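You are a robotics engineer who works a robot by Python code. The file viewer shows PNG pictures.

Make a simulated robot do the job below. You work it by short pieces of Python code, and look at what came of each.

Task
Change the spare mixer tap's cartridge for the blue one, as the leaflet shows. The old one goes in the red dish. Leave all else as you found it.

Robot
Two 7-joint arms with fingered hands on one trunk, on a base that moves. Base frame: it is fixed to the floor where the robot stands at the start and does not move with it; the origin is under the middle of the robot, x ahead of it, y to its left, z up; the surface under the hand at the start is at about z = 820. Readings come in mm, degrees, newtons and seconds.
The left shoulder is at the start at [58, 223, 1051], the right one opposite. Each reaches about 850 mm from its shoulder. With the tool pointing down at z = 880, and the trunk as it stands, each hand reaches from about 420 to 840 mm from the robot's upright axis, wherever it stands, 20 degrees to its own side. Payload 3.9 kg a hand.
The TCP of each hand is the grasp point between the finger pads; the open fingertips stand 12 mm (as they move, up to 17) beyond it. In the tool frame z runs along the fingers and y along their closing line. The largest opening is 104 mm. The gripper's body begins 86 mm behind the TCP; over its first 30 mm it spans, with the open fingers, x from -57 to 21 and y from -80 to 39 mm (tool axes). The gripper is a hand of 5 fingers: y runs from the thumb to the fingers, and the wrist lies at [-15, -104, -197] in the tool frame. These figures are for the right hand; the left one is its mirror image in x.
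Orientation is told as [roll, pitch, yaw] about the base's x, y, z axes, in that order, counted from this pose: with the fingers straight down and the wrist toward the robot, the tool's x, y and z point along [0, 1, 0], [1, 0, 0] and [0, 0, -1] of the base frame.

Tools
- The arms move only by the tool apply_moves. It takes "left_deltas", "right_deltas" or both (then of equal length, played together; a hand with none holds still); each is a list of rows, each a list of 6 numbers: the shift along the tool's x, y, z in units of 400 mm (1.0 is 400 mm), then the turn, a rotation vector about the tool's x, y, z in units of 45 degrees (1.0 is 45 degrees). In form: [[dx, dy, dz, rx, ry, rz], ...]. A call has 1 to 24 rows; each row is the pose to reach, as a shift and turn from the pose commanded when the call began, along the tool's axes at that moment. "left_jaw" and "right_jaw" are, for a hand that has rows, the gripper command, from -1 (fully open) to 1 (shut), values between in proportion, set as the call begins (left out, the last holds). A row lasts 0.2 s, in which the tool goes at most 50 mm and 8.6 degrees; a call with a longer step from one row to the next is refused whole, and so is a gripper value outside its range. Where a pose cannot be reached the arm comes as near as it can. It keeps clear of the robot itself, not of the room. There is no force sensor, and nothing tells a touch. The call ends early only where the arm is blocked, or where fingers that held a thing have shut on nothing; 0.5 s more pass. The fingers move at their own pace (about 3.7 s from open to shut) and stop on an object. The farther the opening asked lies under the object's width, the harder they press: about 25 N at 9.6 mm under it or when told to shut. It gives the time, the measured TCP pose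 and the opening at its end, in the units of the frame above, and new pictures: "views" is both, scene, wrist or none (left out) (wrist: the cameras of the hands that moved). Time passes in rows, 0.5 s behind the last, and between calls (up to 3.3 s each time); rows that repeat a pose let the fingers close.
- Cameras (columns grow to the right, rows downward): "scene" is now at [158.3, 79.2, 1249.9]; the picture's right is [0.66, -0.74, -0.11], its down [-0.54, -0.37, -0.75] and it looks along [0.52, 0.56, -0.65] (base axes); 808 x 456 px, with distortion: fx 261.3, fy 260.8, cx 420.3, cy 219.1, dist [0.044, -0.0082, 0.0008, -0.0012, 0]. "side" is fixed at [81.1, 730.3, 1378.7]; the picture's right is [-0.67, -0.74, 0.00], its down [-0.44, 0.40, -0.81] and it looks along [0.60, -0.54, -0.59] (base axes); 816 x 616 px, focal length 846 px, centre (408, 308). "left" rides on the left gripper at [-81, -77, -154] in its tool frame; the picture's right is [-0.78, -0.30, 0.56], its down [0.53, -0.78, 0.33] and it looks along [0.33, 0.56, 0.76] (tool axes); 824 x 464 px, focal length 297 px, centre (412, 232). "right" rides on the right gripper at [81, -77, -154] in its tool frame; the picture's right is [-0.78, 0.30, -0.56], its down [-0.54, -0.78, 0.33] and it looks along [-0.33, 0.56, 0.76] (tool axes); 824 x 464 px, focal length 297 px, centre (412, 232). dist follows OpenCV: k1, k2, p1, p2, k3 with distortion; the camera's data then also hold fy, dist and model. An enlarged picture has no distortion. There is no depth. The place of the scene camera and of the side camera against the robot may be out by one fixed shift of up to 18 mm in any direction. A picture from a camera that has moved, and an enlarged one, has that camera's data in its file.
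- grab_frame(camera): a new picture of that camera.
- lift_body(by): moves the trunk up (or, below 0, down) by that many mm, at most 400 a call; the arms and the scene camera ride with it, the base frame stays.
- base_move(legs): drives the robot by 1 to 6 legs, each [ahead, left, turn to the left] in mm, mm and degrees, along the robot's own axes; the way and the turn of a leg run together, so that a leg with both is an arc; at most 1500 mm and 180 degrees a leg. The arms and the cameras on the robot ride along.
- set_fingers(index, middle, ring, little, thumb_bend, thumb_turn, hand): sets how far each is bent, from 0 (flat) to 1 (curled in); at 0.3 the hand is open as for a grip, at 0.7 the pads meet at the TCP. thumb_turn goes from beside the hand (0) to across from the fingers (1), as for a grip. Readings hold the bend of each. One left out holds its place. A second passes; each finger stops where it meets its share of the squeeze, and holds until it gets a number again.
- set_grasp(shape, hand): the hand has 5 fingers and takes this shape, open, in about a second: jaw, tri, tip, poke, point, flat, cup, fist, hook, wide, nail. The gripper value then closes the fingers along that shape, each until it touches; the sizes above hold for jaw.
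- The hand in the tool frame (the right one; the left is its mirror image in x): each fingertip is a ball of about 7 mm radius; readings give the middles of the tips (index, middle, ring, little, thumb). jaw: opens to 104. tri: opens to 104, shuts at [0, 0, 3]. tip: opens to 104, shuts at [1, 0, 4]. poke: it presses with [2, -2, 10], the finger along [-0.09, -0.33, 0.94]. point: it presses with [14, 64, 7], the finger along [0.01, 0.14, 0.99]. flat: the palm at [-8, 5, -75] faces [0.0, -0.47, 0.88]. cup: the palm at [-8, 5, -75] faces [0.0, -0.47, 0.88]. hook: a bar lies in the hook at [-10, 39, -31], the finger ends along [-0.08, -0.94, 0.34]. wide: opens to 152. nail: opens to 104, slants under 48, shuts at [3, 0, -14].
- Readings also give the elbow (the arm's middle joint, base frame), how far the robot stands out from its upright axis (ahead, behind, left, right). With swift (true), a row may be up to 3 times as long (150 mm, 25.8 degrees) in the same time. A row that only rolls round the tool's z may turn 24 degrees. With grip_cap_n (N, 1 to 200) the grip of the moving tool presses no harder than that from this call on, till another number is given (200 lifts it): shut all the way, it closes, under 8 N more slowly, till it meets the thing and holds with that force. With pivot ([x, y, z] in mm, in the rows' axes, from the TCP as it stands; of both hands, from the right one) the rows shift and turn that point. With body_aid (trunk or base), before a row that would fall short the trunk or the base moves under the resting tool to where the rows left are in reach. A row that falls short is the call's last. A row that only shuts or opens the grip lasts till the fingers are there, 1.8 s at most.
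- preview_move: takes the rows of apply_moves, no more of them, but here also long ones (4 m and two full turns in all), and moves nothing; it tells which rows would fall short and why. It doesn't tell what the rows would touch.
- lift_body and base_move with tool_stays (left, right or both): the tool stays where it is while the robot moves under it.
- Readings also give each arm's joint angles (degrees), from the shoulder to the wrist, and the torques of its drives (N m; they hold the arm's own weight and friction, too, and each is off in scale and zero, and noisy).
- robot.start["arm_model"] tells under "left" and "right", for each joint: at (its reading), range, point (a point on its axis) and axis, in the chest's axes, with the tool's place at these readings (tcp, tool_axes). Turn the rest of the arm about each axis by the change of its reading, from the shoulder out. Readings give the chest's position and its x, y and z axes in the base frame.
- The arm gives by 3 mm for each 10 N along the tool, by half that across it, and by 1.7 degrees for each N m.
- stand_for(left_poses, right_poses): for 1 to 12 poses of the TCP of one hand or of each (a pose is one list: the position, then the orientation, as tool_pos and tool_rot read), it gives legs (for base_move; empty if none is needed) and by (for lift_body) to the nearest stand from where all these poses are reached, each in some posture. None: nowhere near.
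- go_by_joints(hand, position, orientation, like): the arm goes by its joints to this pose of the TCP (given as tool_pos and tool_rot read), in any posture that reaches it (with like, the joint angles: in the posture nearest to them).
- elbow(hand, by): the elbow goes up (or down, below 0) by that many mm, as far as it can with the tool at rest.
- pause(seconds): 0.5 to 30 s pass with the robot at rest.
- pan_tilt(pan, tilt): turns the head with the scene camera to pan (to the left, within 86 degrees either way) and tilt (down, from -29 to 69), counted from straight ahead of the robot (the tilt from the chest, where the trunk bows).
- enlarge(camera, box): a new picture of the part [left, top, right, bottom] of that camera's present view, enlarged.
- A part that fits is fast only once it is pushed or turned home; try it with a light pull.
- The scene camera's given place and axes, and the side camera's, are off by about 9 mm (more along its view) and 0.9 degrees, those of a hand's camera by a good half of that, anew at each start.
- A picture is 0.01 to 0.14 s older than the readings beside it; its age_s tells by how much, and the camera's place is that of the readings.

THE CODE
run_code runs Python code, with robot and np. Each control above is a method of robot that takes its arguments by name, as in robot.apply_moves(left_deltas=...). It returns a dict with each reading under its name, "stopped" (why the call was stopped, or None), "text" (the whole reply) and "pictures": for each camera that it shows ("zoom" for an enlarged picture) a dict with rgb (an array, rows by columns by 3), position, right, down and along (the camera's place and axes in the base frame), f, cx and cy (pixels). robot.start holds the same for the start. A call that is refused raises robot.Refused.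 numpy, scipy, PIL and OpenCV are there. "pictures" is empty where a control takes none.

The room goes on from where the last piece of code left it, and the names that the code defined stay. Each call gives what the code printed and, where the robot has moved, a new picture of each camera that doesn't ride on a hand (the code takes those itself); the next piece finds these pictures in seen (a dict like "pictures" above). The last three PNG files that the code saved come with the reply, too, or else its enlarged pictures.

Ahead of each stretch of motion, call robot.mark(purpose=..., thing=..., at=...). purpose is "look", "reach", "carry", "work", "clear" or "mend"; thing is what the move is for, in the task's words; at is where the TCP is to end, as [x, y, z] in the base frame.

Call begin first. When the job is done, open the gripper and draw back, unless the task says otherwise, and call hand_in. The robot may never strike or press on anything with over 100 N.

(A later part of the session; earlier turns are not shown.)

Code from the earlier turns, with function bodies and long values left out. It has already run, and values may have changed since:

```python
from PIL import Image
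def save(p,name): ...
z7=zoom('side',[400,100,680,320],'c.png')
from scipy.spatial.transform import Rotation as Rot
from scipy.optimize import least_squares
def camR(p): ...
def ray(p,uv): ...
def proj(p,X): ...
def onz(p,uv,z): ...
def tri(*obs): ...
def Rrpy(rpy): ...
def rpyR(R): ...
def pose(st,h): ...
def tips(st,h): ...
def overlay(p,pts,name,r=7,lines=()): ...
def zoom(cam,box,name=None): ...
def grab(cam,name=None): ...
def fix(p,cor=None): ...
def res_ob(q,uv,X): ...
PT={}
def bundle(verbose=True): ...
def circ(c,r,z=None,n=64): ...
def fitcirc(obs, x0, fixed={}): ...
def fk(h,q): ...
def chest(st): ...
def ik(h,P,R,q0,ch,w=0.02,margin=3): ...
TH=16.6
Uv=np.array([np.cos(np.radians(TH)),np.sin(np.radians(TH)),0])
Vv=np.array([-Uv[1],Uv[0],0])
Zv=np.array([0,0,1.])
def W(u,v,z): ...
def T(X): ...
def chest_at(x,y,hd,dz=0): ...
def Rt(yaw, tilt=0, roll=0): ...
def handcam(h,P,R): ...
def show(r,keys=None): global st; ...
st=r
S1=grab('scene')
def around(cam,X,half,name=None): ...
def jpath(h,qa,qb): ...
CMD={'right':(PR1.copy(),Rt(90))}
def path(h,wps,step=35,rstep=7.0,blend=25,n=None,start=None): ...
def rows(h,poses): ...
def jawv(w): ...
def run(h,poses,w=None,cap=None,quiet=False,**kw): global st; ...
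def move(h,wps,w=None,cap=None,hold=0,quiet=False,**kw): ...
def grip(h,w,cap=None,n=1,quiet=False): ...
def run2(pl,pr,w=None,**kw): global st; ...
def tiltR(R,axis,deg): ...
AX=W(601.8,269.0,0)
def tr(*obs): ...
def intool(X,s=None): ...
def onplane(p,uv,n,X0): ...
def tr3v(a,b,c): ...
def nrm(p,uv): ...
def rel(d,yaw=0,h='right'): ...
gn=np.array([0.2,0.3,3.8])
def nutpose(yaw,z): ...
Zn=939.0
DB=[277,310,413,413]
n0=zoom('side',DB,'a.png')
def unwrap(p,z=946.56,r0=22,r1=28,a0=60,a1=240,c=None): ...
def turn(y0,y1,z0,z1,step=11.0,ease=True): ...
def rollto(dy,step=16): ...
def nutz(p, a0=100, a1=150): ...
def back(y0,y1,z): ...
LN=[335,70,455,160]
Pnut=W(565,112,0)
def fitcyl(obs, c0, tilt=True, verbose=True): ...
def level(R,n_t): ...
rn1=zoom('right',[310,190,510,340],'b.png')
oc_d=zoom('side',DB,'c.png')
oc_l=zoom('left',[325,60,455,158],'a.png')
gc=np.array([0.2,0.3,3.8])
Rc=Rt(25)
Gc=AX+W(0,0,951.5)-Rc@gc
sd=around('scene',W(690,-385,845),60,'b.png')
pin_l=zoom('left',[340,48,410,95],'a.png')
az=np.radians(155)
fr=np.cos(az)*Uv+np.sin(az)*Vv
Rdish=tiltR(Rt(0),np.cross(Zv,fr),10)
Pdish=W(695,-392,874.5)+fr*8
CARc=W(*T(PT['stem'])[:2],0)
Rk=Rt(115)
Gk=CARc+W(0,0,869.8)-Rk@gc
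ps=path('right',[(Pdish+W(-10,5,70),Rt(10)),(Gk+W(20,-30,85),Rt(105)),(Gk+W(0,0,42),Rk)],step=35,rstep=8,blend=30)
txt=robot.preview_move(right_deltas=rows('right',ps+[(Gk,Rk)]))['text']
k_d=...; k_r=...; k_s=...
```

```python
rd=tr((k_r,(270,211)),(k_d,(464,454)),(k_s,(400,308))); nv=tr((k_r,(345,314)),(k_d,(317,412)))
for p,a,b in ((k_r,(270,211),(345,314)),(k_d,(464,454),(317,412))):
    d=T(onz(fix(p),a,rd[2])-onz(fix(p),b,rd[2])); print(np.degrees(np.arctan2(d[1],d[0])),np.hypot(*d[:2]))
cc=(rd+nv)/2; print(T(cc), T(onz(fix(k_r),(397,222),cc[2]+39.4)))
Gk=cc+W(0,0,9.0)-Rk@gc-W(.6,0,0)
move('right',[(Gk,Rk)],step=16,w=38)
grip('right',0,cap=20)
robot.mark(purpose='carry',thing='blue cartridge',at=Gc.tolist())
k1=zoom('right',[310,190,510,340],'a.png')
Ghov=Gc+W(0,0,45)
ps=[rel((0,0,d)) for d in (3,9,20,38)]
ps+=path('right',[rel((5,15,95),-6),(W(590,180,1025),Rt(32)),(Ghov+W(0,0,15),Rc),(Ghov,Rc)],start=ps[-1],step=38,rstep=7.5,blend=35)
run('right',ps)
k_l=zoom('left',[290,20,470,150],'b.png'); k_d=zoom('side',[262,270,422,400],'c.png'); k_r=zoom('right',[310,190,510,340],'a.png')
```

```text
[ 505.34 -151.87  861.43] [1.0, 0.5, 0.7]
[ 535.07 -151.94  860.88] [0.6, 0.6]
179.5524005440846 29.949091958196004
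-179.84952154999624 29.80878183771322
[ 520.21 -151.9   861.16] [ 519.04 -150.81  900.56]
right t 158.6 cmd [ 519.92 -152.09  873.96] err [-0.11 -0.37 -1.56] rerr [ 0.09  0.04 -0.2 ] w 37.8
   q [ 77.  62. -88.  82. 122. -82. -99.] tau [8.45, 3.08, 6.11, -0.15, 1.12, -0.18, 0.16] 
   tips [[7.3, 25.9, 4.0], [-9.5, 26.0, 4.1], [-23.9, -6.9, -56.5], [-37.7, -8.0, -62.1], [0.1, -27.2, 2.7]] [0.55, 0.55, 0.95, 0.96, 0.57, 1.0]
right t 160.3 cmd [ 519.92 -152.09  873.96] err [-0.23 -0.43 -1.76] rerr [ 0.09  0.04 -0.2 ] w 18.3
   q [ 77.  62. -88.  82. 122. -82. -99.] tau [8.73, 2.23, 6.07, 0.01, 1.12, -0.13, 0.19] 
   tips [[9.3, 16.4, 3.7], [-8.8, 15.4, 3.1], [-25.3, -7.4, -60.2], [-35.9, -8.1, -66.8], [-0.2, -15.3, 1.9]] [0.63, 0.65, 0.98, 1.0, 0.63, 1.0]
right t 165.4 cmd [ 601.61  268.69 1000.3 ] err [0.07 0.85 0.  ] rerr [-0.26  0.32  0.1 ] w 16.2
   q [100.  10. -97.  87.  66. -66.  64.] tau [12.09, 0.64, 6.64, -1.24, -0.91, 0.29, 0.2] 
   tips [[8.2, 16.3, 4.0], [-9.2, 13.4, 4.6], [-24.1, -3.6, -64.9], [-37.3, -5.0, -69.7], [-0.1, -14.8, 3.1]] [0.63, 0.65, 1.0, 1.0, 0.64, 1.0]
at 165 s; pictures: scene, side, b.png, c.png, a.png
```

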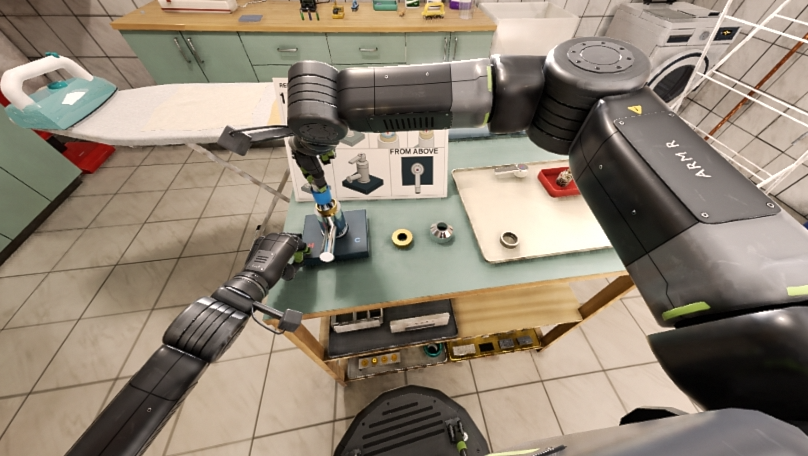

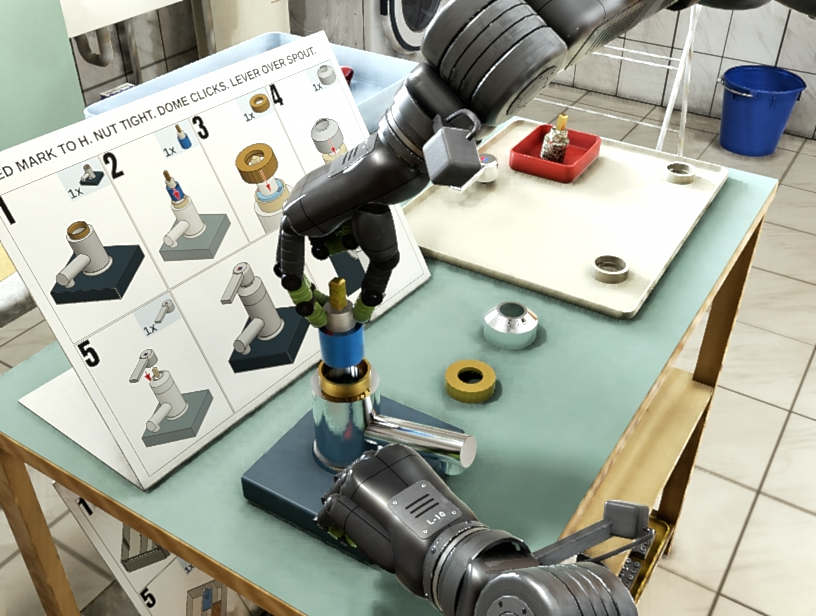

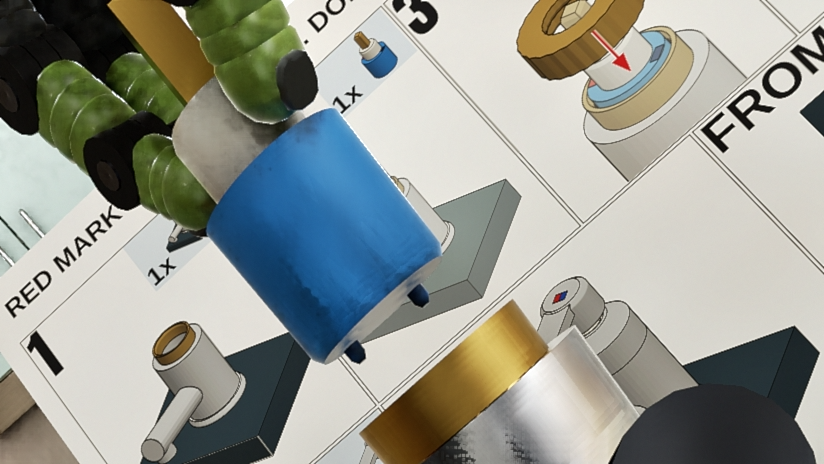

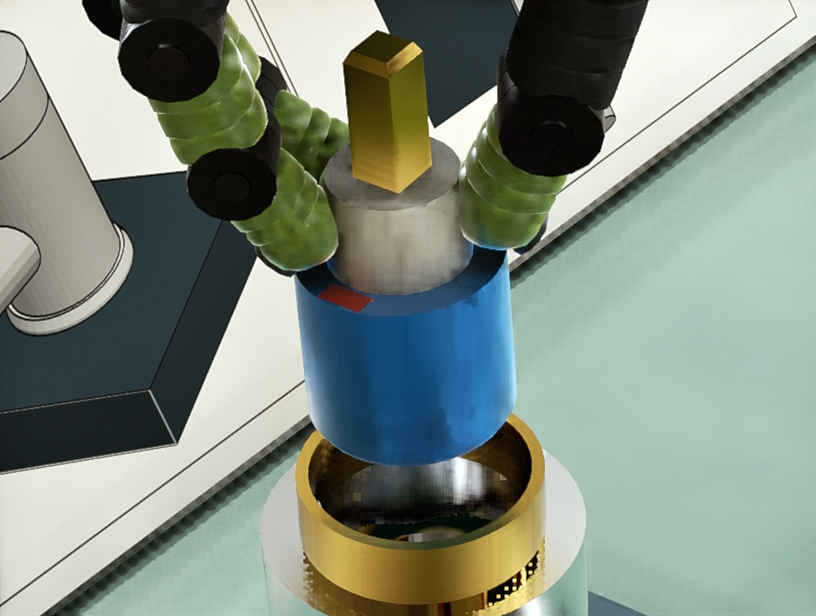

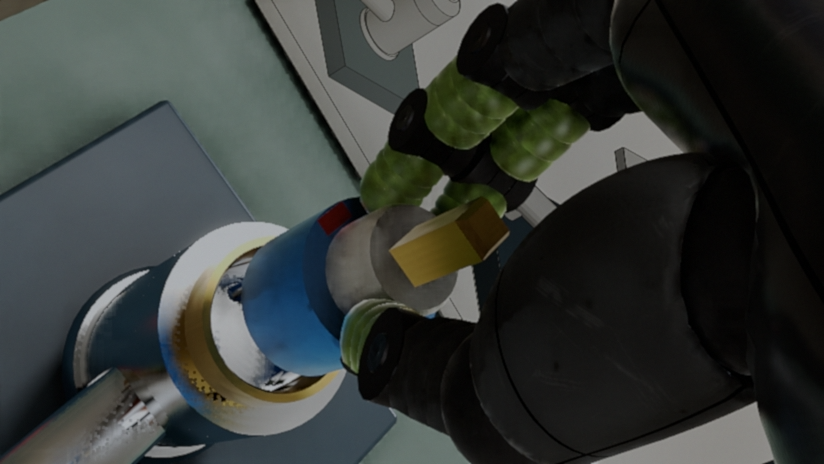

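```python
def silres(p,uv,c,n):
    o,d=ray(fix(p),uv); m=np.cross(d,n); m/=np.linalg.norm(m); return (c-o)@m
print('collar silhouettes L',[round(silres(k_l,uv,AX,Zv),2) for uv in [(362,432),(384,459),(514,300),(548,347)]],'D',[round(silres(k_d,uv,AX,Zv),2) for uv in [(296,470),(545,465)]])
cc_,n_=fitcyl([(k_d,[(296,470),(312,515),(360,542),(420,550),(480,540),(530,508),(545,465)],0,21.15),(k_r,[(201,310),(208,270),(240,243),(212,360),(245,395),(290,405),(325,388)],0,21.15)],AX+W(0,0,939.5),tilt=False)
top=tr((k_d,(384,48)),(k_r,(486,227))); rd=tr((k_d,(346,299)),(k_r,(335,218)))
def fitcart(pts,sil,rims,x0):
    def frame(x): return Rot.from_rotvec(np.radians(x[3]*Vv-x[4]*Uv)).as_matrix()@Rot.from_euler('z',TH+x[5],degrees=True).as_matrix()
    def f(x):
        R=frame(x); n=R[:,2]; r=[]
        for p,uv,m in pts: r+=list(res_ob(fix(p),uv,x[:3]+R@np.array(m)))
        for p,uv,rad in sil: r.append(abs(silres(p,uv,x[:3],n))-rad)
        for p,uvs,h,rad in rims: r+=[np.linalg.norm(onplane(p,uv,n,x[:3]+h*n)-(x[:3]+h*n))-rad for uv in uvs]
        return r
    s=least_squares(f,np.r_[x0,0,0,0]); print('c',T(s.x[:3]),'lean u,v, yaw',s.x[3:],'res',np.round(s.fun,1)); return s.x[:3],frame(s.x)
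ck,Rck=fitcart([(k_d,(384,48),(0,0,39.4)),(k_r,(486,227),(0,0,39.4)),(k_d,(346,299),(0,14.6,0)),(k_r,(335,218),(0,14.6,0)),
 (k_d,(354,178),(4.5,4.5,16)),(k_d,(399,193),(-4.5,4.5,16)),(k_d,(432,167),(-4.5,-4.5,16)),(k_r,(389,249),(-4.5,4.5,16)),(k_r,(414,286),(-4.5,-4.5,16))],
 [(k_l,(207,231),17.5),(k_l,(312,357),17.5),(k_l,(337,110),17.5),(k_l,(440,243),17.5),(k_d,(297,280),17.5),(k_d,(307,400),17.5),(k_d,(508,260),17.5),(k_d,(517,390),17.5)],
 [(k_d,[(320,298),(400,316),(460,305),(495,282)],0,17.5),(k_r,[(304,260),(311,305),(330,333),(315,222)],0,17.5)],AX+W(0,0,988))
print('bottom',T(ck-32*Rck[:,2]))
```

```text
collar silhouettes L [np.float64(21.34), np.float64(21.4), np.float64(-19.83), np.float64(-19.71)] D [np.float64(21.18), np.float64(-21.0)]
c [602.1  268.39 938.93] lean u,v deg [-0.  0.] res [ 0.4  0.3 -0.1 -0.2  0.2  0.2 -0.3 -0.3  1.   0.3 -0.2  0.1  0.8  0.7]
[ 603.77  269.94 1025.49] [0.0, 0.0]
[603.59 284.35 985.28] [0.2, 0.2]
c [602.73 270.43 985.77] lean u,v, yaw [ 2.14 -1.28 -0.93] res [ 0.1 -0.  -0.3 -0.1  0.1  0.2  0.5  0.3  0.   0.1 -0.  -0.  -0.   0.1  0.2 -0.1  0.3 -0.   0.6 -0.1 -1.6 -0.7 -0.5 -0.3  0.1  0.3 -0.4  0.2  0.8  0.7 -1.
 -0.5 -0.3 -0.8]
bottom [601.54 271.14 953.8 ]
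at 165 s; pictures: none, as the robot has not moved
```

```python
Rtab=Rot.from_euler('z',TH,degrees=True).as_matrix()
def carry_to(c,Rnow,c_new,Rnew):
    # hand command that takes a held frame (c,Rnow) to (c_new,Rnew)
    P,R=CMD['right']; M=Rnew@Rnow.T; return (c_new+M@(P-c),M@R)
Pk,Rk2=carry_to(ck-W(0,.3,0),Rck,AX+W(0,0,942.2),Rtab); print(T(Pk),rpyR(Rk2))
run('right',[(Pk+W(0,0,d),Rk2) for d in (40,36,31,26,22,20)])
k_l=zoom('left',[325,60,455,158],'b.png'); k_d=zoom('side',DB,'c.png'); k_r=zoom('right',[310,190,510,340],'a.png')
```

```text
[600.15 267.86 956.71] [-2.06 -1.4  42.55]
right t 167.1 cmd [600.15 267.86 976.71] err [-0.06  0.9  -0.21] rerr [0.01 0.12 0.05] w 16.2
   q [  99.   10. -100.   89.   61.  -64.   66.] tau [12.63, -0.44, 6.86, -1.61, -0.79, 0.11, 0.15] 
   tips [[8.2, 16.3, 4.0], [-9.2, 13.4, 4.6], [-24.1, -3.6, -64.9], [-37.3, -5.0, -69.7], [-0.1, -14.8, 3.1]] [0.63, 0.65, 1.0, 1.0, 0.64, 1.0]
at 167 s; pictures: scene, side, b.png, c.png, a.png
```

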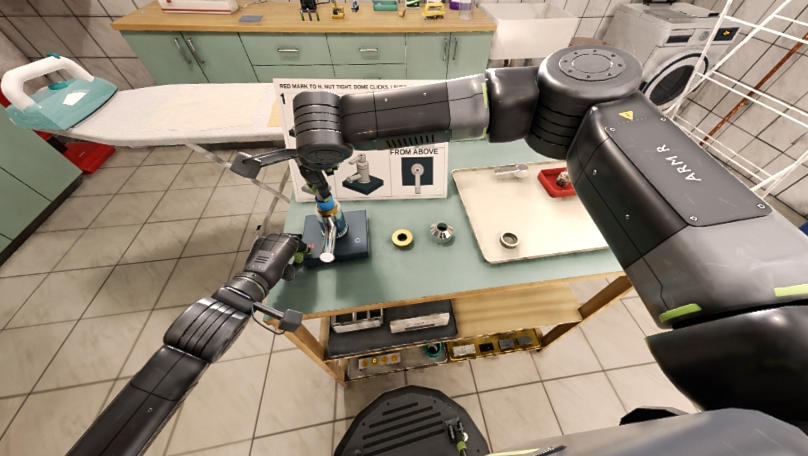

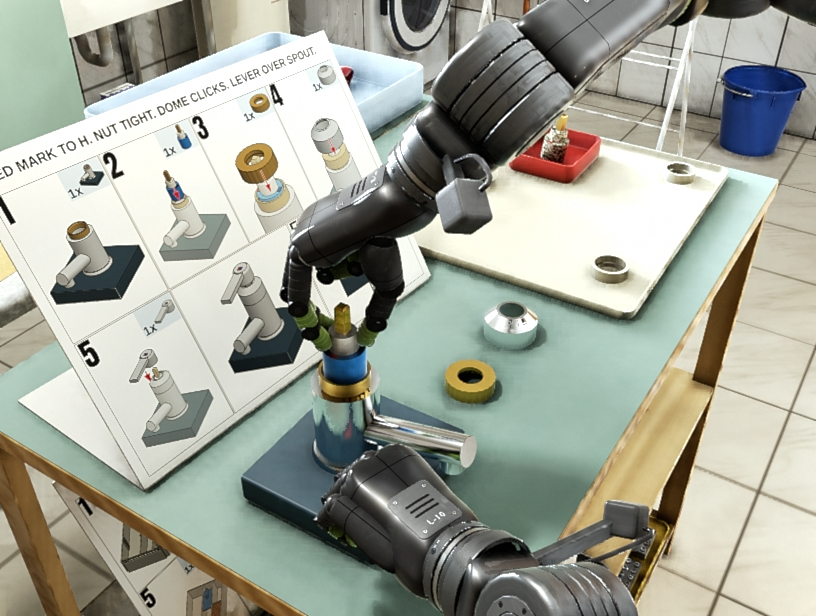

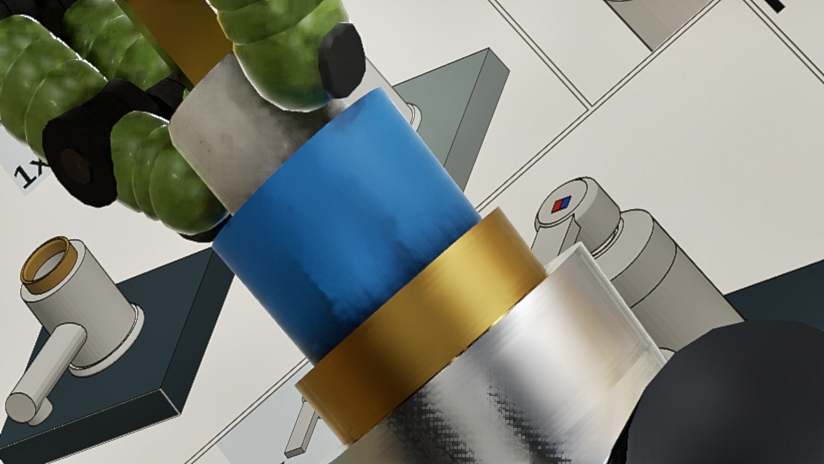

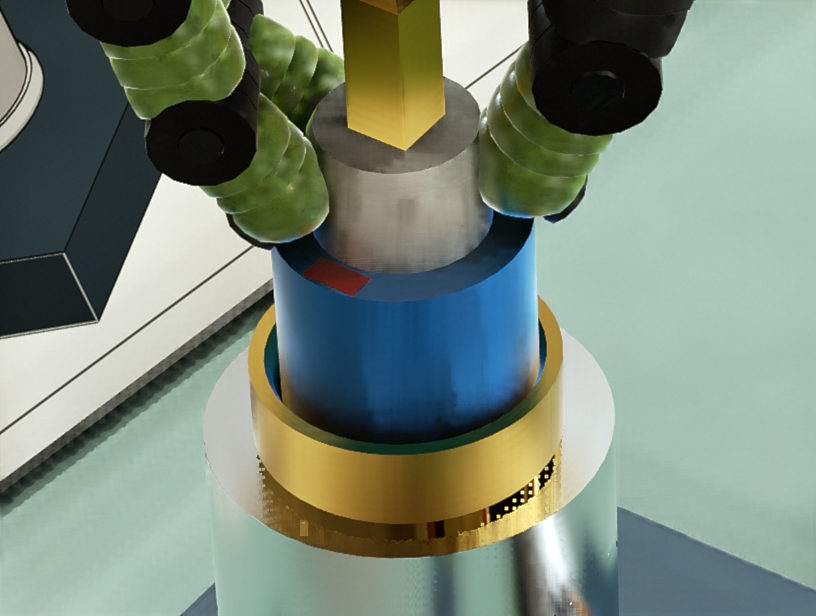

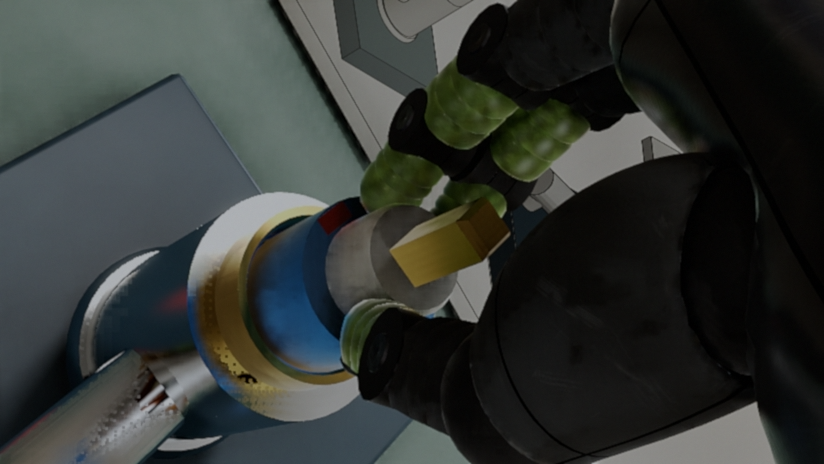

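```python
robot.mark(purpose='work',thing='blue cartridge',at=Pk.tolist())
run('right',[(Pk+W(0,0,d),Rk2) for d in (17,13,9,6,4,2,0.5,-1.0)])
k_l=zoom('left',[325,60,455,158],'b.png'); k_d=zoom('side',DB,'c.png')
Image.fromarray(((k_d['rgb'].astype(float)+oc_d['rgb'])/2).astype('uint8')).save('a.png')
```

```text
right t 169.0 cmd [600.15 267.86 955.71] err [-0.05  0.59 -0.11] rerr [0.01 0.12 0.05] w 15.7
   q [  97.    9. -101.   89.   58.  -63.   68.] tau [12.04, -0.71, 6.53, -1.4, -1.02, 0.25, 0.17] 
   tips [[8.2, 16.3, 4.0], [-9.2, 13.4, 4.6], [-24.1, -3.6, -64.9], [-37.3, -5.0, -69.7], [-0.1, -14.8, 3.1]] [0.63, 0.65, 1.0, 1.0, 0.64, 1.0]
at 169 s; pictures: scene, side, b.png, c.png, a.png
```

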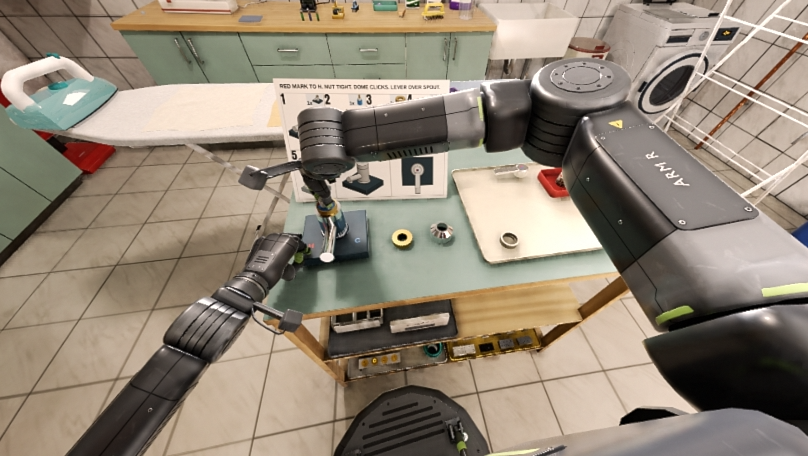

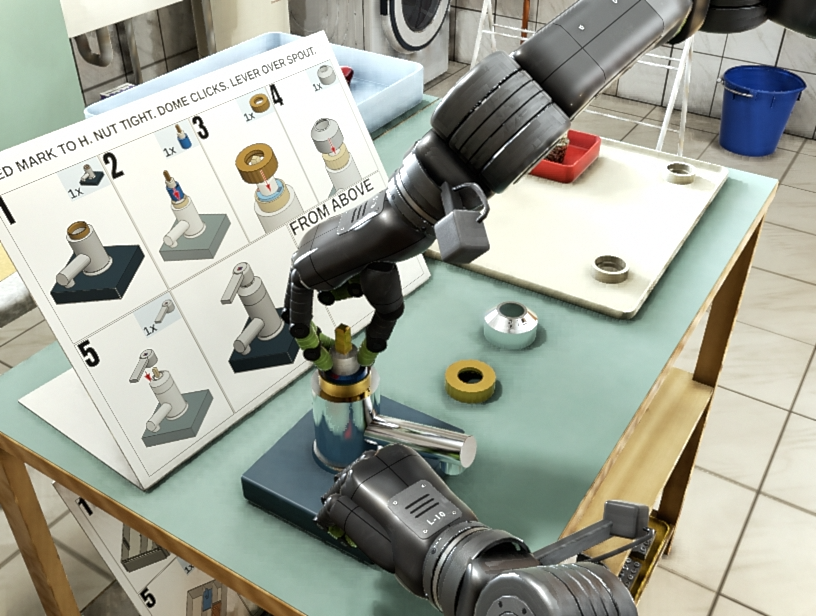

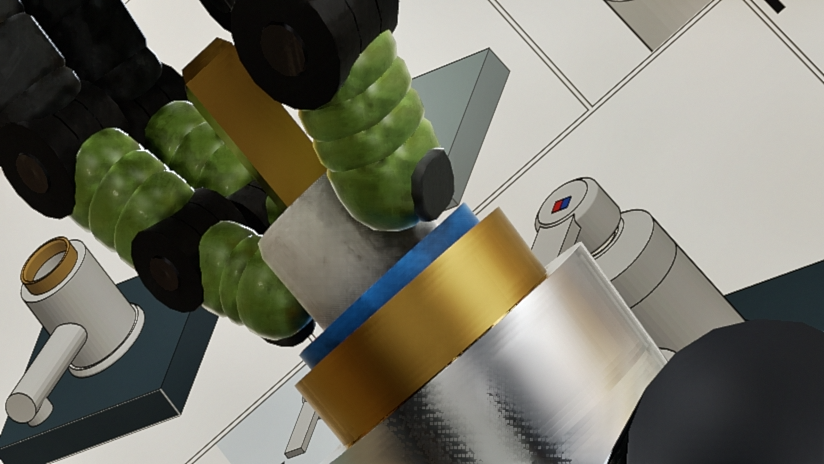

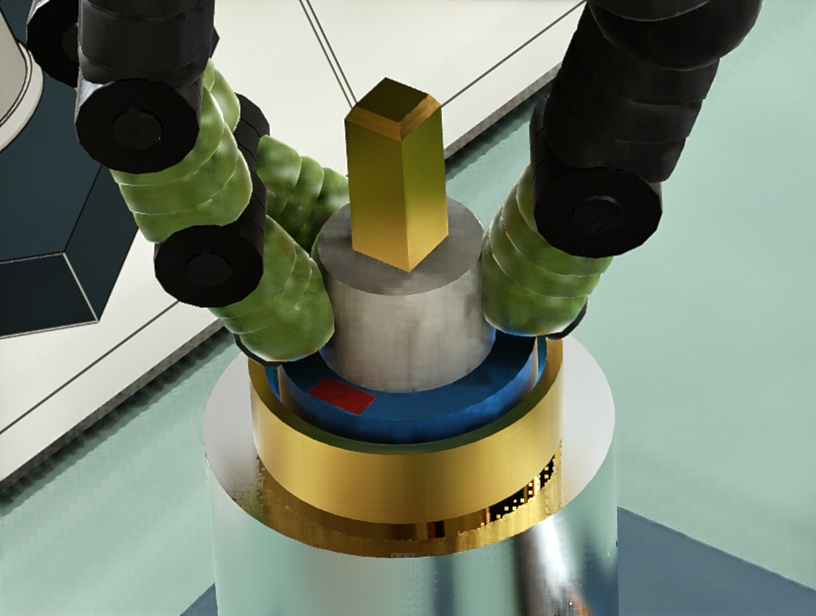

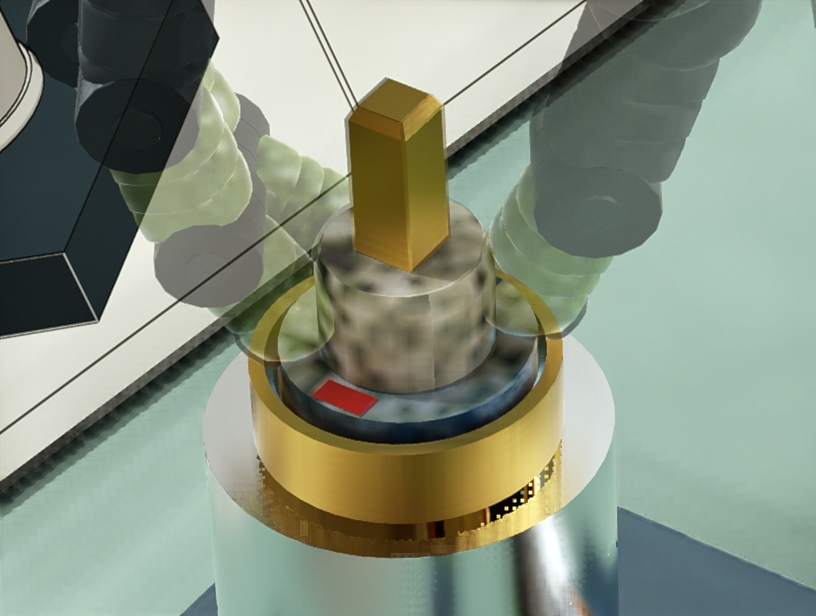

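```python
run('right',[(Pk+W(0,-.4,d),Rk2) for d in (-2,-3,-4.2)])
k_l=zoom('left',[325,60,455,158],'b.png'); k_d=zoom('side',DB)
Image.fromarray(((k_d['rgb'].astype(float)+n0['rgb'])/2).astype('uint8')).save('a.png')
Image.fromarray(((k_l['rgb'].astype(float)+oc_l['rgb'])/2).astype('uint8')).save('c.png')
```

```text
right t 169.8 cmd [600.15 267.46 952.51] err [ 0.35 -0.8   2.79] rerr [0.06 0.03 0.05] w 16.1
   q [  96.    9. -101.   89.   58.  -63.   68.] tau [10.48, -1.42, 5.36, -0.66, -0.51, 0.14, 0.22] 
   tips [[8.2, 16.3, 4.0], [-9.2, 13.4, 4.6], [-24.1, -3.6, -64.9], [-37.3, -5.0, -69.7], [-0.1, -14.8, 3.1]] [0.63, 0.65, 1.0, 1.0, 0.64, 1.0]
at 170 s; pictures: scene, side, b.png, a.png, c.png
```

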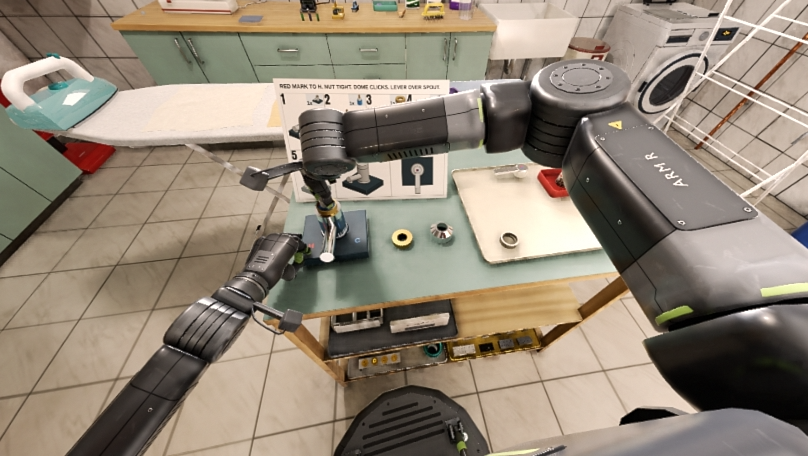

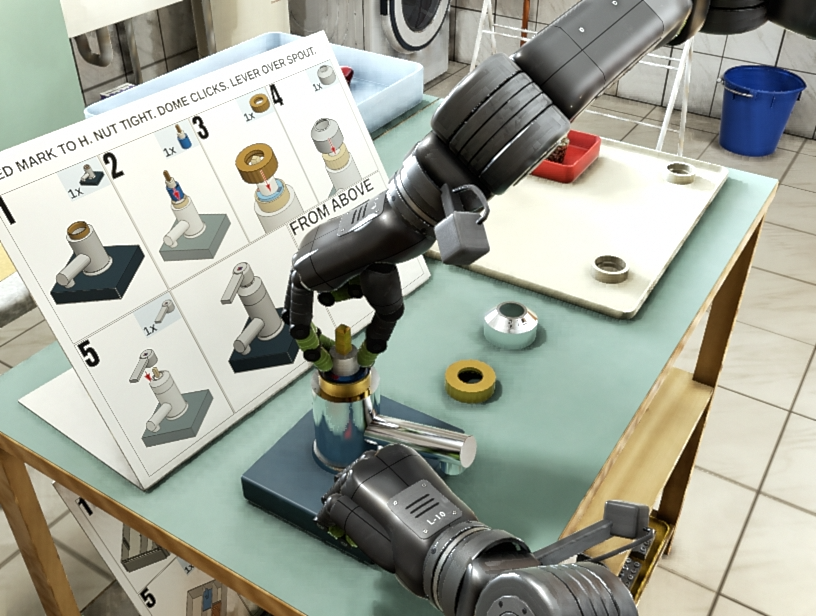

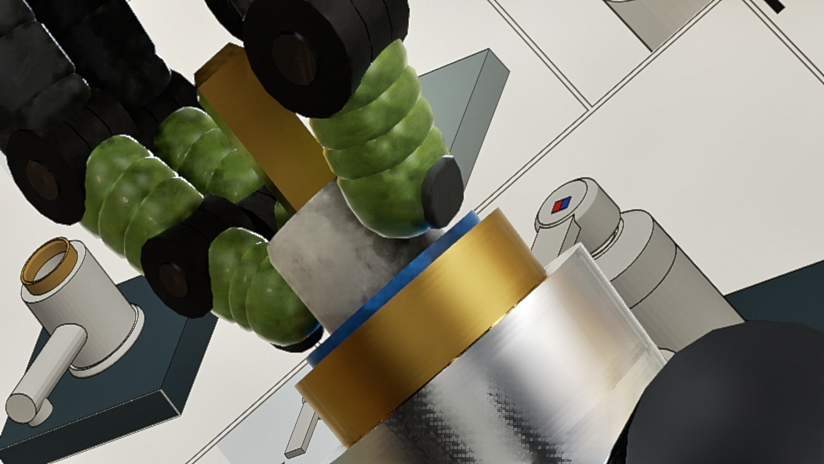

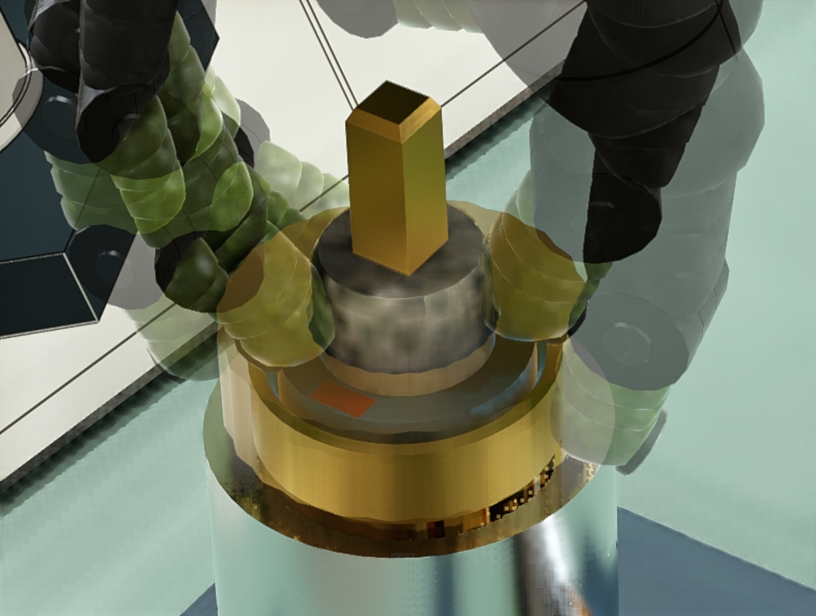

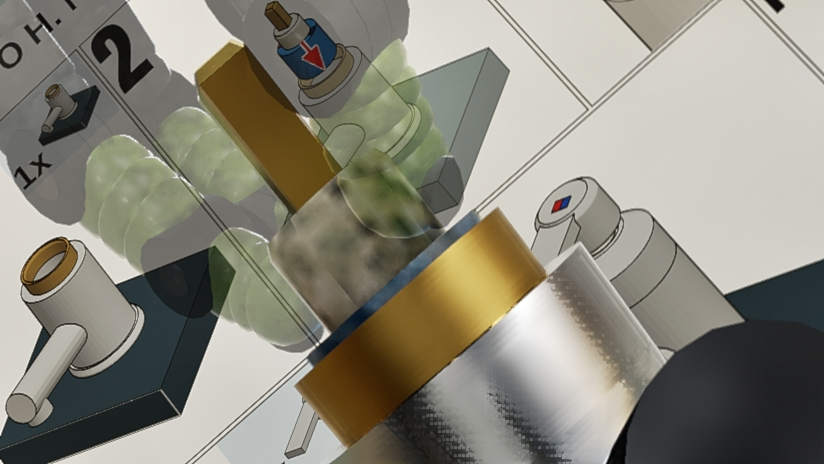

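```python
cN,nN=fitcyl([(rn1,[(304,250),(315,200),(350,163),(398,152),(445,168),(485,205),(506,255),(310,305),(335,350),(375,385),(420,397)],0,24.9)],Pnut+W(0,0,835.5),tilt=False)
c2,e=fitcirc([(rn1,[(304,250),(315,200),(350,163),(398,152),(445,168),(485,205),(506,255),(310,305),(335,350),(375,385),(420,397)])],[*Pnut[:2],835.3,25],{2:835.3}); print(T(c2[:3]),c2[3])
robot.mark(purpose='clear',thing='blue cartridge',at=(Pk+W(0,0,55)).tolist())
run('right',[(Pk+W(0,-.4,-1.5),Rk2)]*1+[(Pk+W(0,-.4,-1.5),Rk2)]*4,w=64,quiet=True)
Rn2=Rt(85); Gn=W(*T(c2[:3])[:2],828.6)-Rn2@gn; print(T(Gn))
robot.mark(purpose='reach',thing='nut',at=Gn.tolist())
move('right',[rel((0,0,58)),(W(575,140,1000),Rt(65)),(Gn+W(0,0,70),Rn2),(Gn+W(0,0,22),Rn2)],step=32,blend=28)
rn2=zoom('right',[310,190,510,340],'a.png'); k_d=zoom('side',DB,'b.png')
```

```text
c [565.84 110.56 835.68] lean u,v deg [-0.  0.] res [-0.1  0.3 -0.  -0.3 -0.3  0.3  0.1  0.2 -0.1 -0.1 -0.1]
[566.05 110.74 835.3 ] 24.961539186304755
right t 171.3 cmd [600.15 267.46 955.21] err [-0.19 -0.54  0.79] rerr [0.01 0.12 0.05] w 63.0
[566.23 110.42 832.4 ]
right t 174.5 cmd [566.23 110.42 854.4 ] err [-0.62  0.3   0.3 ] rerr [ 0.01  0.1  -0.1 ] w 64.5
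   q [ 79.  37. -94.  89. 102. -47. -39.] tau [11.0, -0.26, 6.5, 0.45, 0.43, 0.5, 0.22] 
   tips [[8.5, 39.3, 4.1], [-9.1, 39.0, 4.1], [-25.2, -7.3, -55.0], [-36.6, -7.9, -61.9], [0.2, -39.9, 2.8]] [0.45, 0.46, 0.95, 0.96, 0.45, 1.0]
at 174 s; pictures: scene, side, a.png, b.png
```

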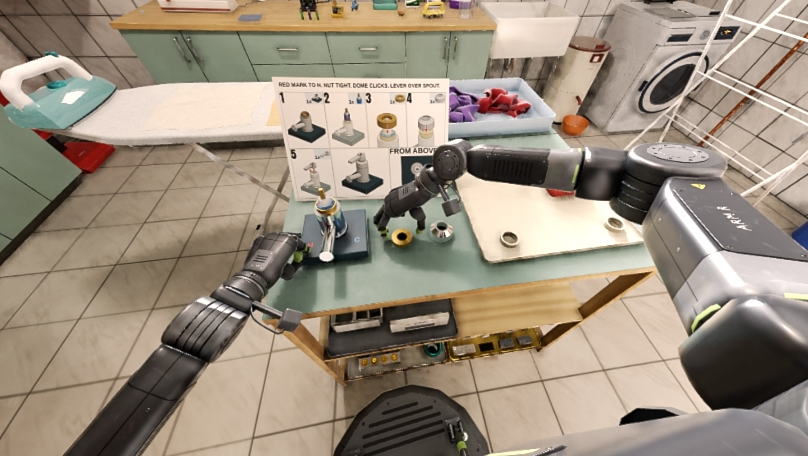

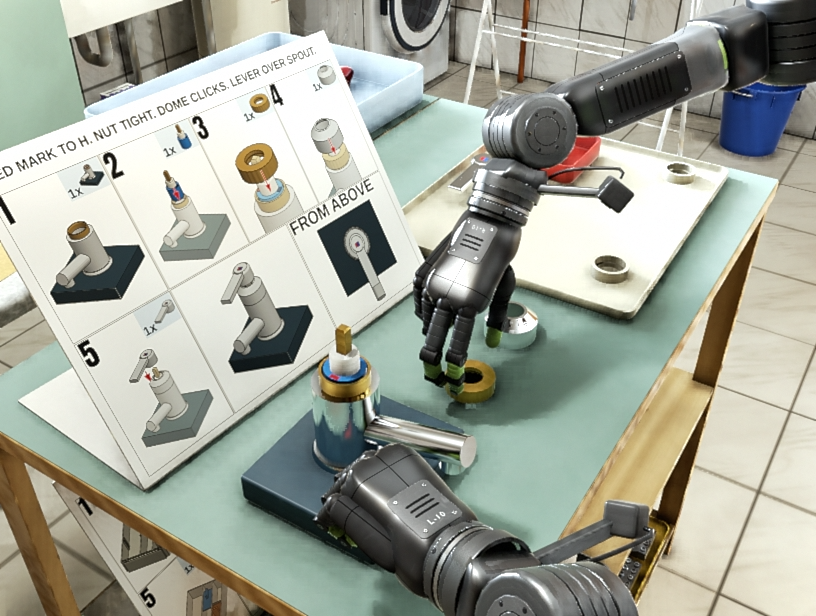

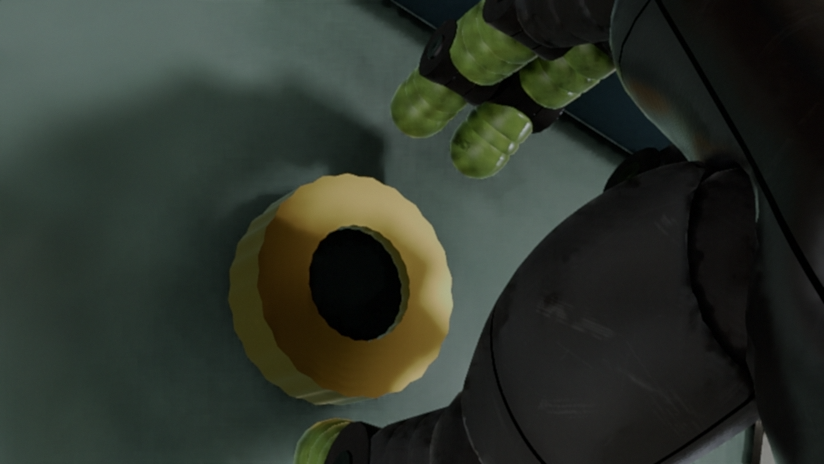

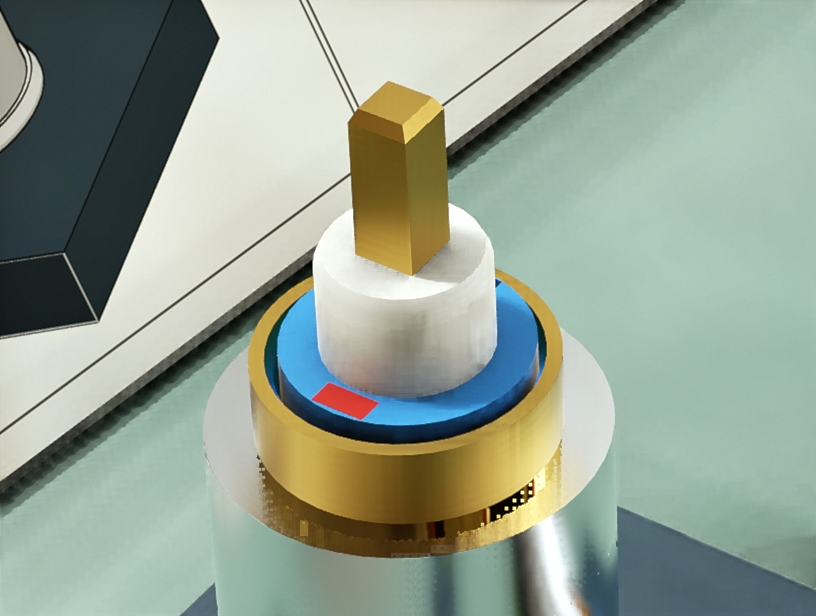

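```python
c2,e=fitcirc([(rn2,[(258,270),(270,220),(305,184),(348,173),(395,188),(430,225),(452,285),(445,345),(415,382),(370,397),(320,385),(280,345)])],[*Pnut[:2],835.3,25],{2:835.3}); print(T(c2[:3]),c2[3])
Gn=W(*T(c2[:3])[:2],828.4)-Rn2@gn+W(.4,0,0)
move('right',[(Gn,Rn2)],step=10,quiet=True)
grip('right',0,cap=200)
robot.mark(purpose='carry',thing='nut',at=nutpose(122,Zn+4.5)[0].tolist())
ps=path('right',[(Gn+W(0,0,70),Rt(90)),(W(582,165,1010),Rt(108)),nutpose(122,1005),nutpose(122,980)],step=30,blend=22)+[nutpose(122,z) for z in (971,965,962)]
run('right',ps)
m_l=zoom('left',[310,45,455,150],'a.png'); m_d=zoom('side',DB,'c.png'); m_r=zoom('right',[310,190,510,340],'b.png')
```

```text
[565.64 111.14 835.3 ] 24.82556781687432
right t 176.4 cmd [566.22 110.83 832.2 ] err [ 0.46 -0.   -0.2 ] rerr [ 0.   0.  -0.1] w 64.5
right t 178.1 cmd [566.22 110.83 832.2 ] err [ 0.6  -0.25 -0.4 ] rerr [ 0.   0.  -0.2] w 37.0
   q [ 76.  36. -94.  88. 102. -46. -41.] tau [11.25, 0.12, 6.26, 0.76, 0.58, 0.38, 0.19] 
   tips [[9.4, 26.7, 3.5], [-8.9, 26.9, 3.8], [-24.7, -6.9, -59.5], [-36.3, -8.4, -65.9], [0.1, -27.9, 3.8]] [0.55, 0.55, 0.98, 0.99, 0.55, 1.0]
right t 182.1 cmd [602.13 268.85 965.8 ] err [-0.36  0.98  0.8 ] rerr [-0.11  0.17  0.1 ] w 37.0
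   q [ 88.  -3. -83.  39. 119. -84. -79.] tau [13.63, -1.03, 4.44, 0.04, 1.19, 0.07, 0.19] 
   tips [[8.1, 27.0, 5.0], [-10.3, 26.7, 4.4], [-25.0, -4.2, -66.7], [-37.0, -6.4, -69.4], [1.5, -30.2, 3.3]] [0.55, 0.56, 1.0, 1.0, 0.55, 1.0]
at 182 s; pictures: scene, side, a.png, c.png, b.png
```

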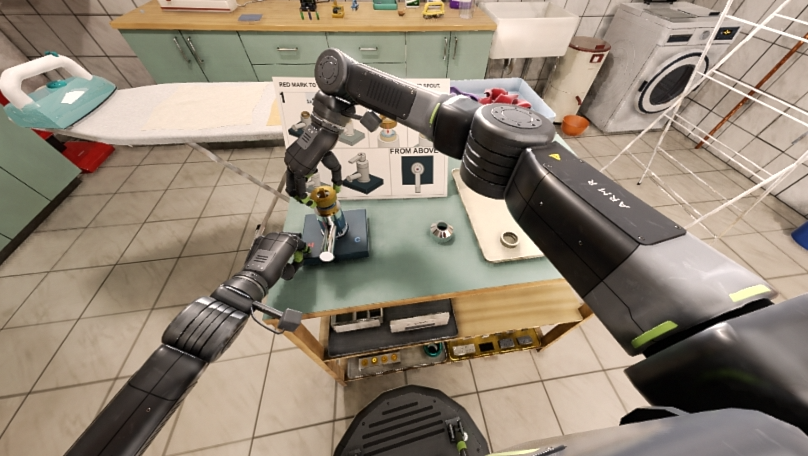

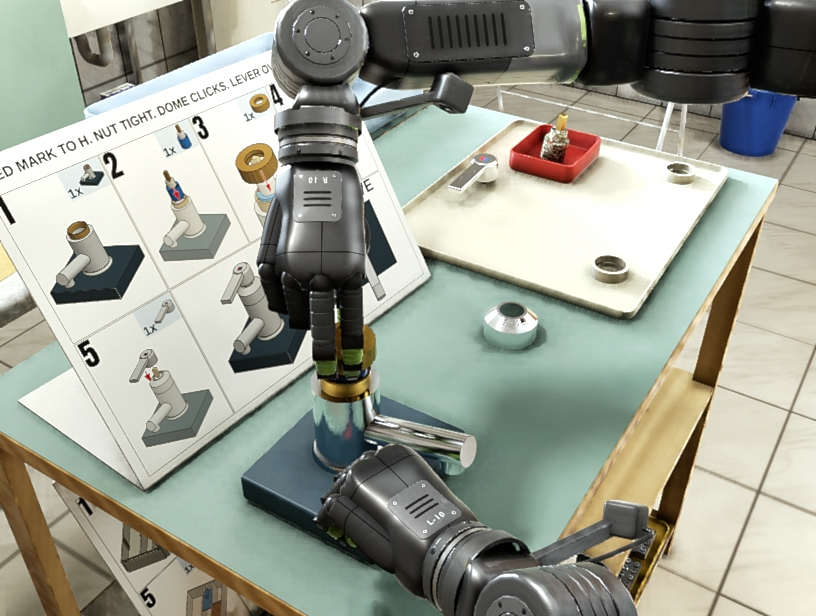

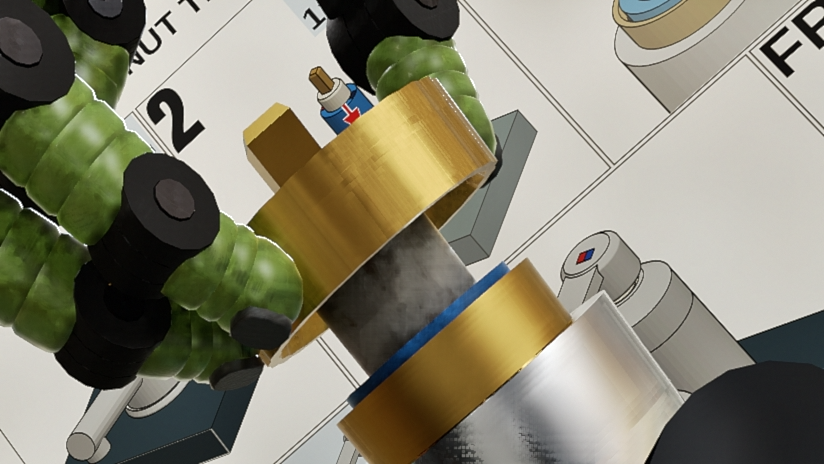

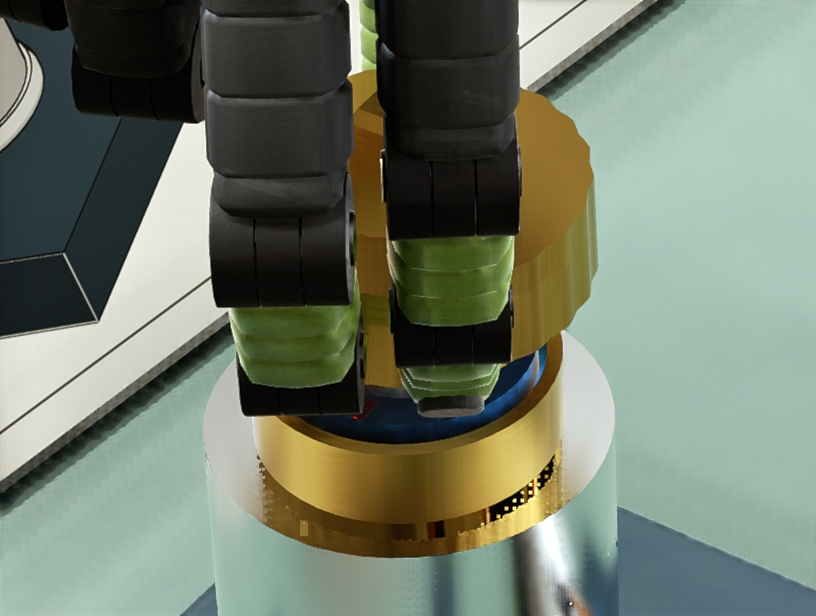

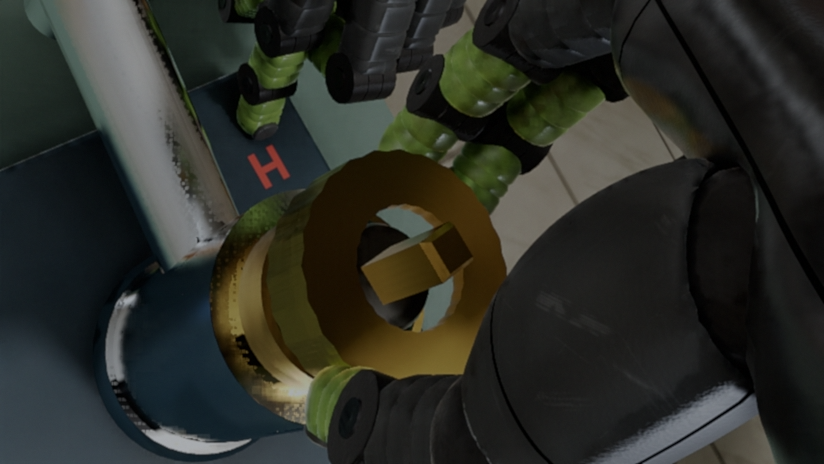

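```python
def regist(p,uv,X):
    o,d=ray(fix(p),uv); e=(X-o)-d*((X-o)@d); q=dict(p); q['position']=p['position']+e; print('shift',T(e)); return q
STEM=AX+W(-.2,-.2,981.5)
m_l2=regist(m_l,(263,116),STEM); m_r2=regist(m_r,(452,249),STEM)
print([round(silres(m_l2,uv,AX,Zv),2) for uv in [(338,424),(526,258),(571,320)]])
def fitround(sil,rims,x0,h_show=0):
    def nn(x): n=Zv+np.radians(x[3])*Uv+np.radians(x[4])*Vv; return n/np.linalg.norm(n)
    a=np.linspace(0,2*np.pi,1441)
    def f(x):
        n=nn(x); r=[abs(silres(p,uv,x[:3],n))-rad for p,uv,rad in sil]
        e1=np.cross(Vv,n); e1/=np.linalg.norm(e1); e2=np.cross(n,e1)
        for p,uvs,h,rad in rims:
            q=fix(p); C=x[:3]+h*n; cur=proj(q,C+rad*(np.outer(np.cos(a),e1)+np.outer(np.sin(a),e2))); sc=((C-q['position'])@q['along'])/q['f']
            for uv in uvs:
                i=np.argmin(np.linalg.norm(cur[:-1]-uv,axis=1)); t=cur[i+1]-cur[i]; t/=np.linalg.norm(t); w=np.array(uv)-cur[i]; r.append((t[0]*w[1]-t[1]*w[0])*sc)
        return r
    s=least_squares(f,np.r_[x0,0,0],diff_step=None); n=nn(s.x); print('c',T(s.x[:3]),'lean u,v',s.x[3:],'at h',T(s.x[:3]+h_show*n),'res',np.round(s.fun,1)); return s.x[:3],n
cn,nn_=fitround([(m_l2,(435,78),25),(m_l2,(495,160),25),(m_l2,(262,357),25),(m_d,(594,180),25),(m_d,(598,260),25)],
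 [(m_r2,[(302,255),(313,200),(348,162),(395,150),(445,168),(485,205),(506,262),(310,305),(335,348)],0,24.9),(m_d,[(522,88),(570,118),(594,175),(570,225),(530,262),(372,70),(370,295)],0,24.9),(m_d,[(590,296),(560,332),(520,358),(380,387)],-15.8,24.9),
  (m_l2,[(262,204),(300,168),(350,125),(400,90)],0,24.9),(m_l2,[(310,312),(360,264),(420,214),(470,175),(460,205),(300,349)],-15.8,24.9)],AX+W(0,0,969.5),-8)
```

```text
shift [ 0.2  -0.26 -1.27]
shift [-0.28  0.23  0.14]
[np.float64(21.65), np.float64(-19.67), np.float64(-19.56)]
c [601.74 268.01 968.98] lean u,v [ 0.33 -0.62] at h [601.7  268.09 960.98] res [-1.2 -1.   0.1  0.2  0.5  0.2  0.4 -0.  -0.3 -0.7 -0.2 -0.5  0.3  0.1 -0.1  0.2  0.3 -0.1  0.3 -0.2  0.2  0.2 -0.3 -0.5 -0.3  0.4  0.5  0.5  0.7 -0.6 -0.7
 -0.5 -0.5  0.7 -0.1]
at 182 s; pictures: none, as the robot has not moved
```

```python
def sh(p,d): return (p[0]+W(*d),p[1])
run('right',[sh(nutpose(122,z),(0,.6,0)) for z in (960,957,954,951,948,945.5,944,943)])
m_l=zoom('left',LN,'a.png'); m_d=zoom('side',DB,'c.png'); m_r=zoom('right',[310,190,510,340],'b.png')
```

```text
right t 183.9 cmd [602.13 269.45 946.8 ] err [-1.32 -0.38  0.7 ] rerr [-0.05  0.08  0.1 ] w 35.8
   q [ 86.  -3. -83.  38. 118. -83. -80.] tau [12.7, -0.4, 3.7, -0.44, 0.3, -0.01, 0.13] 
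   tips [[9.2, 26.1, 4.2], [-8.6, 26.5, 4.2], [-25.0, -4.2, -66.7], [-37.0, -6.4, -69.4], [-0.9, -28.9, 3.5]] [0.55, 0.55, 1.0, 1.0, 0.56, 1.0]
at 184 s; pictures: scene, side, a.png, c.png, b.png
```

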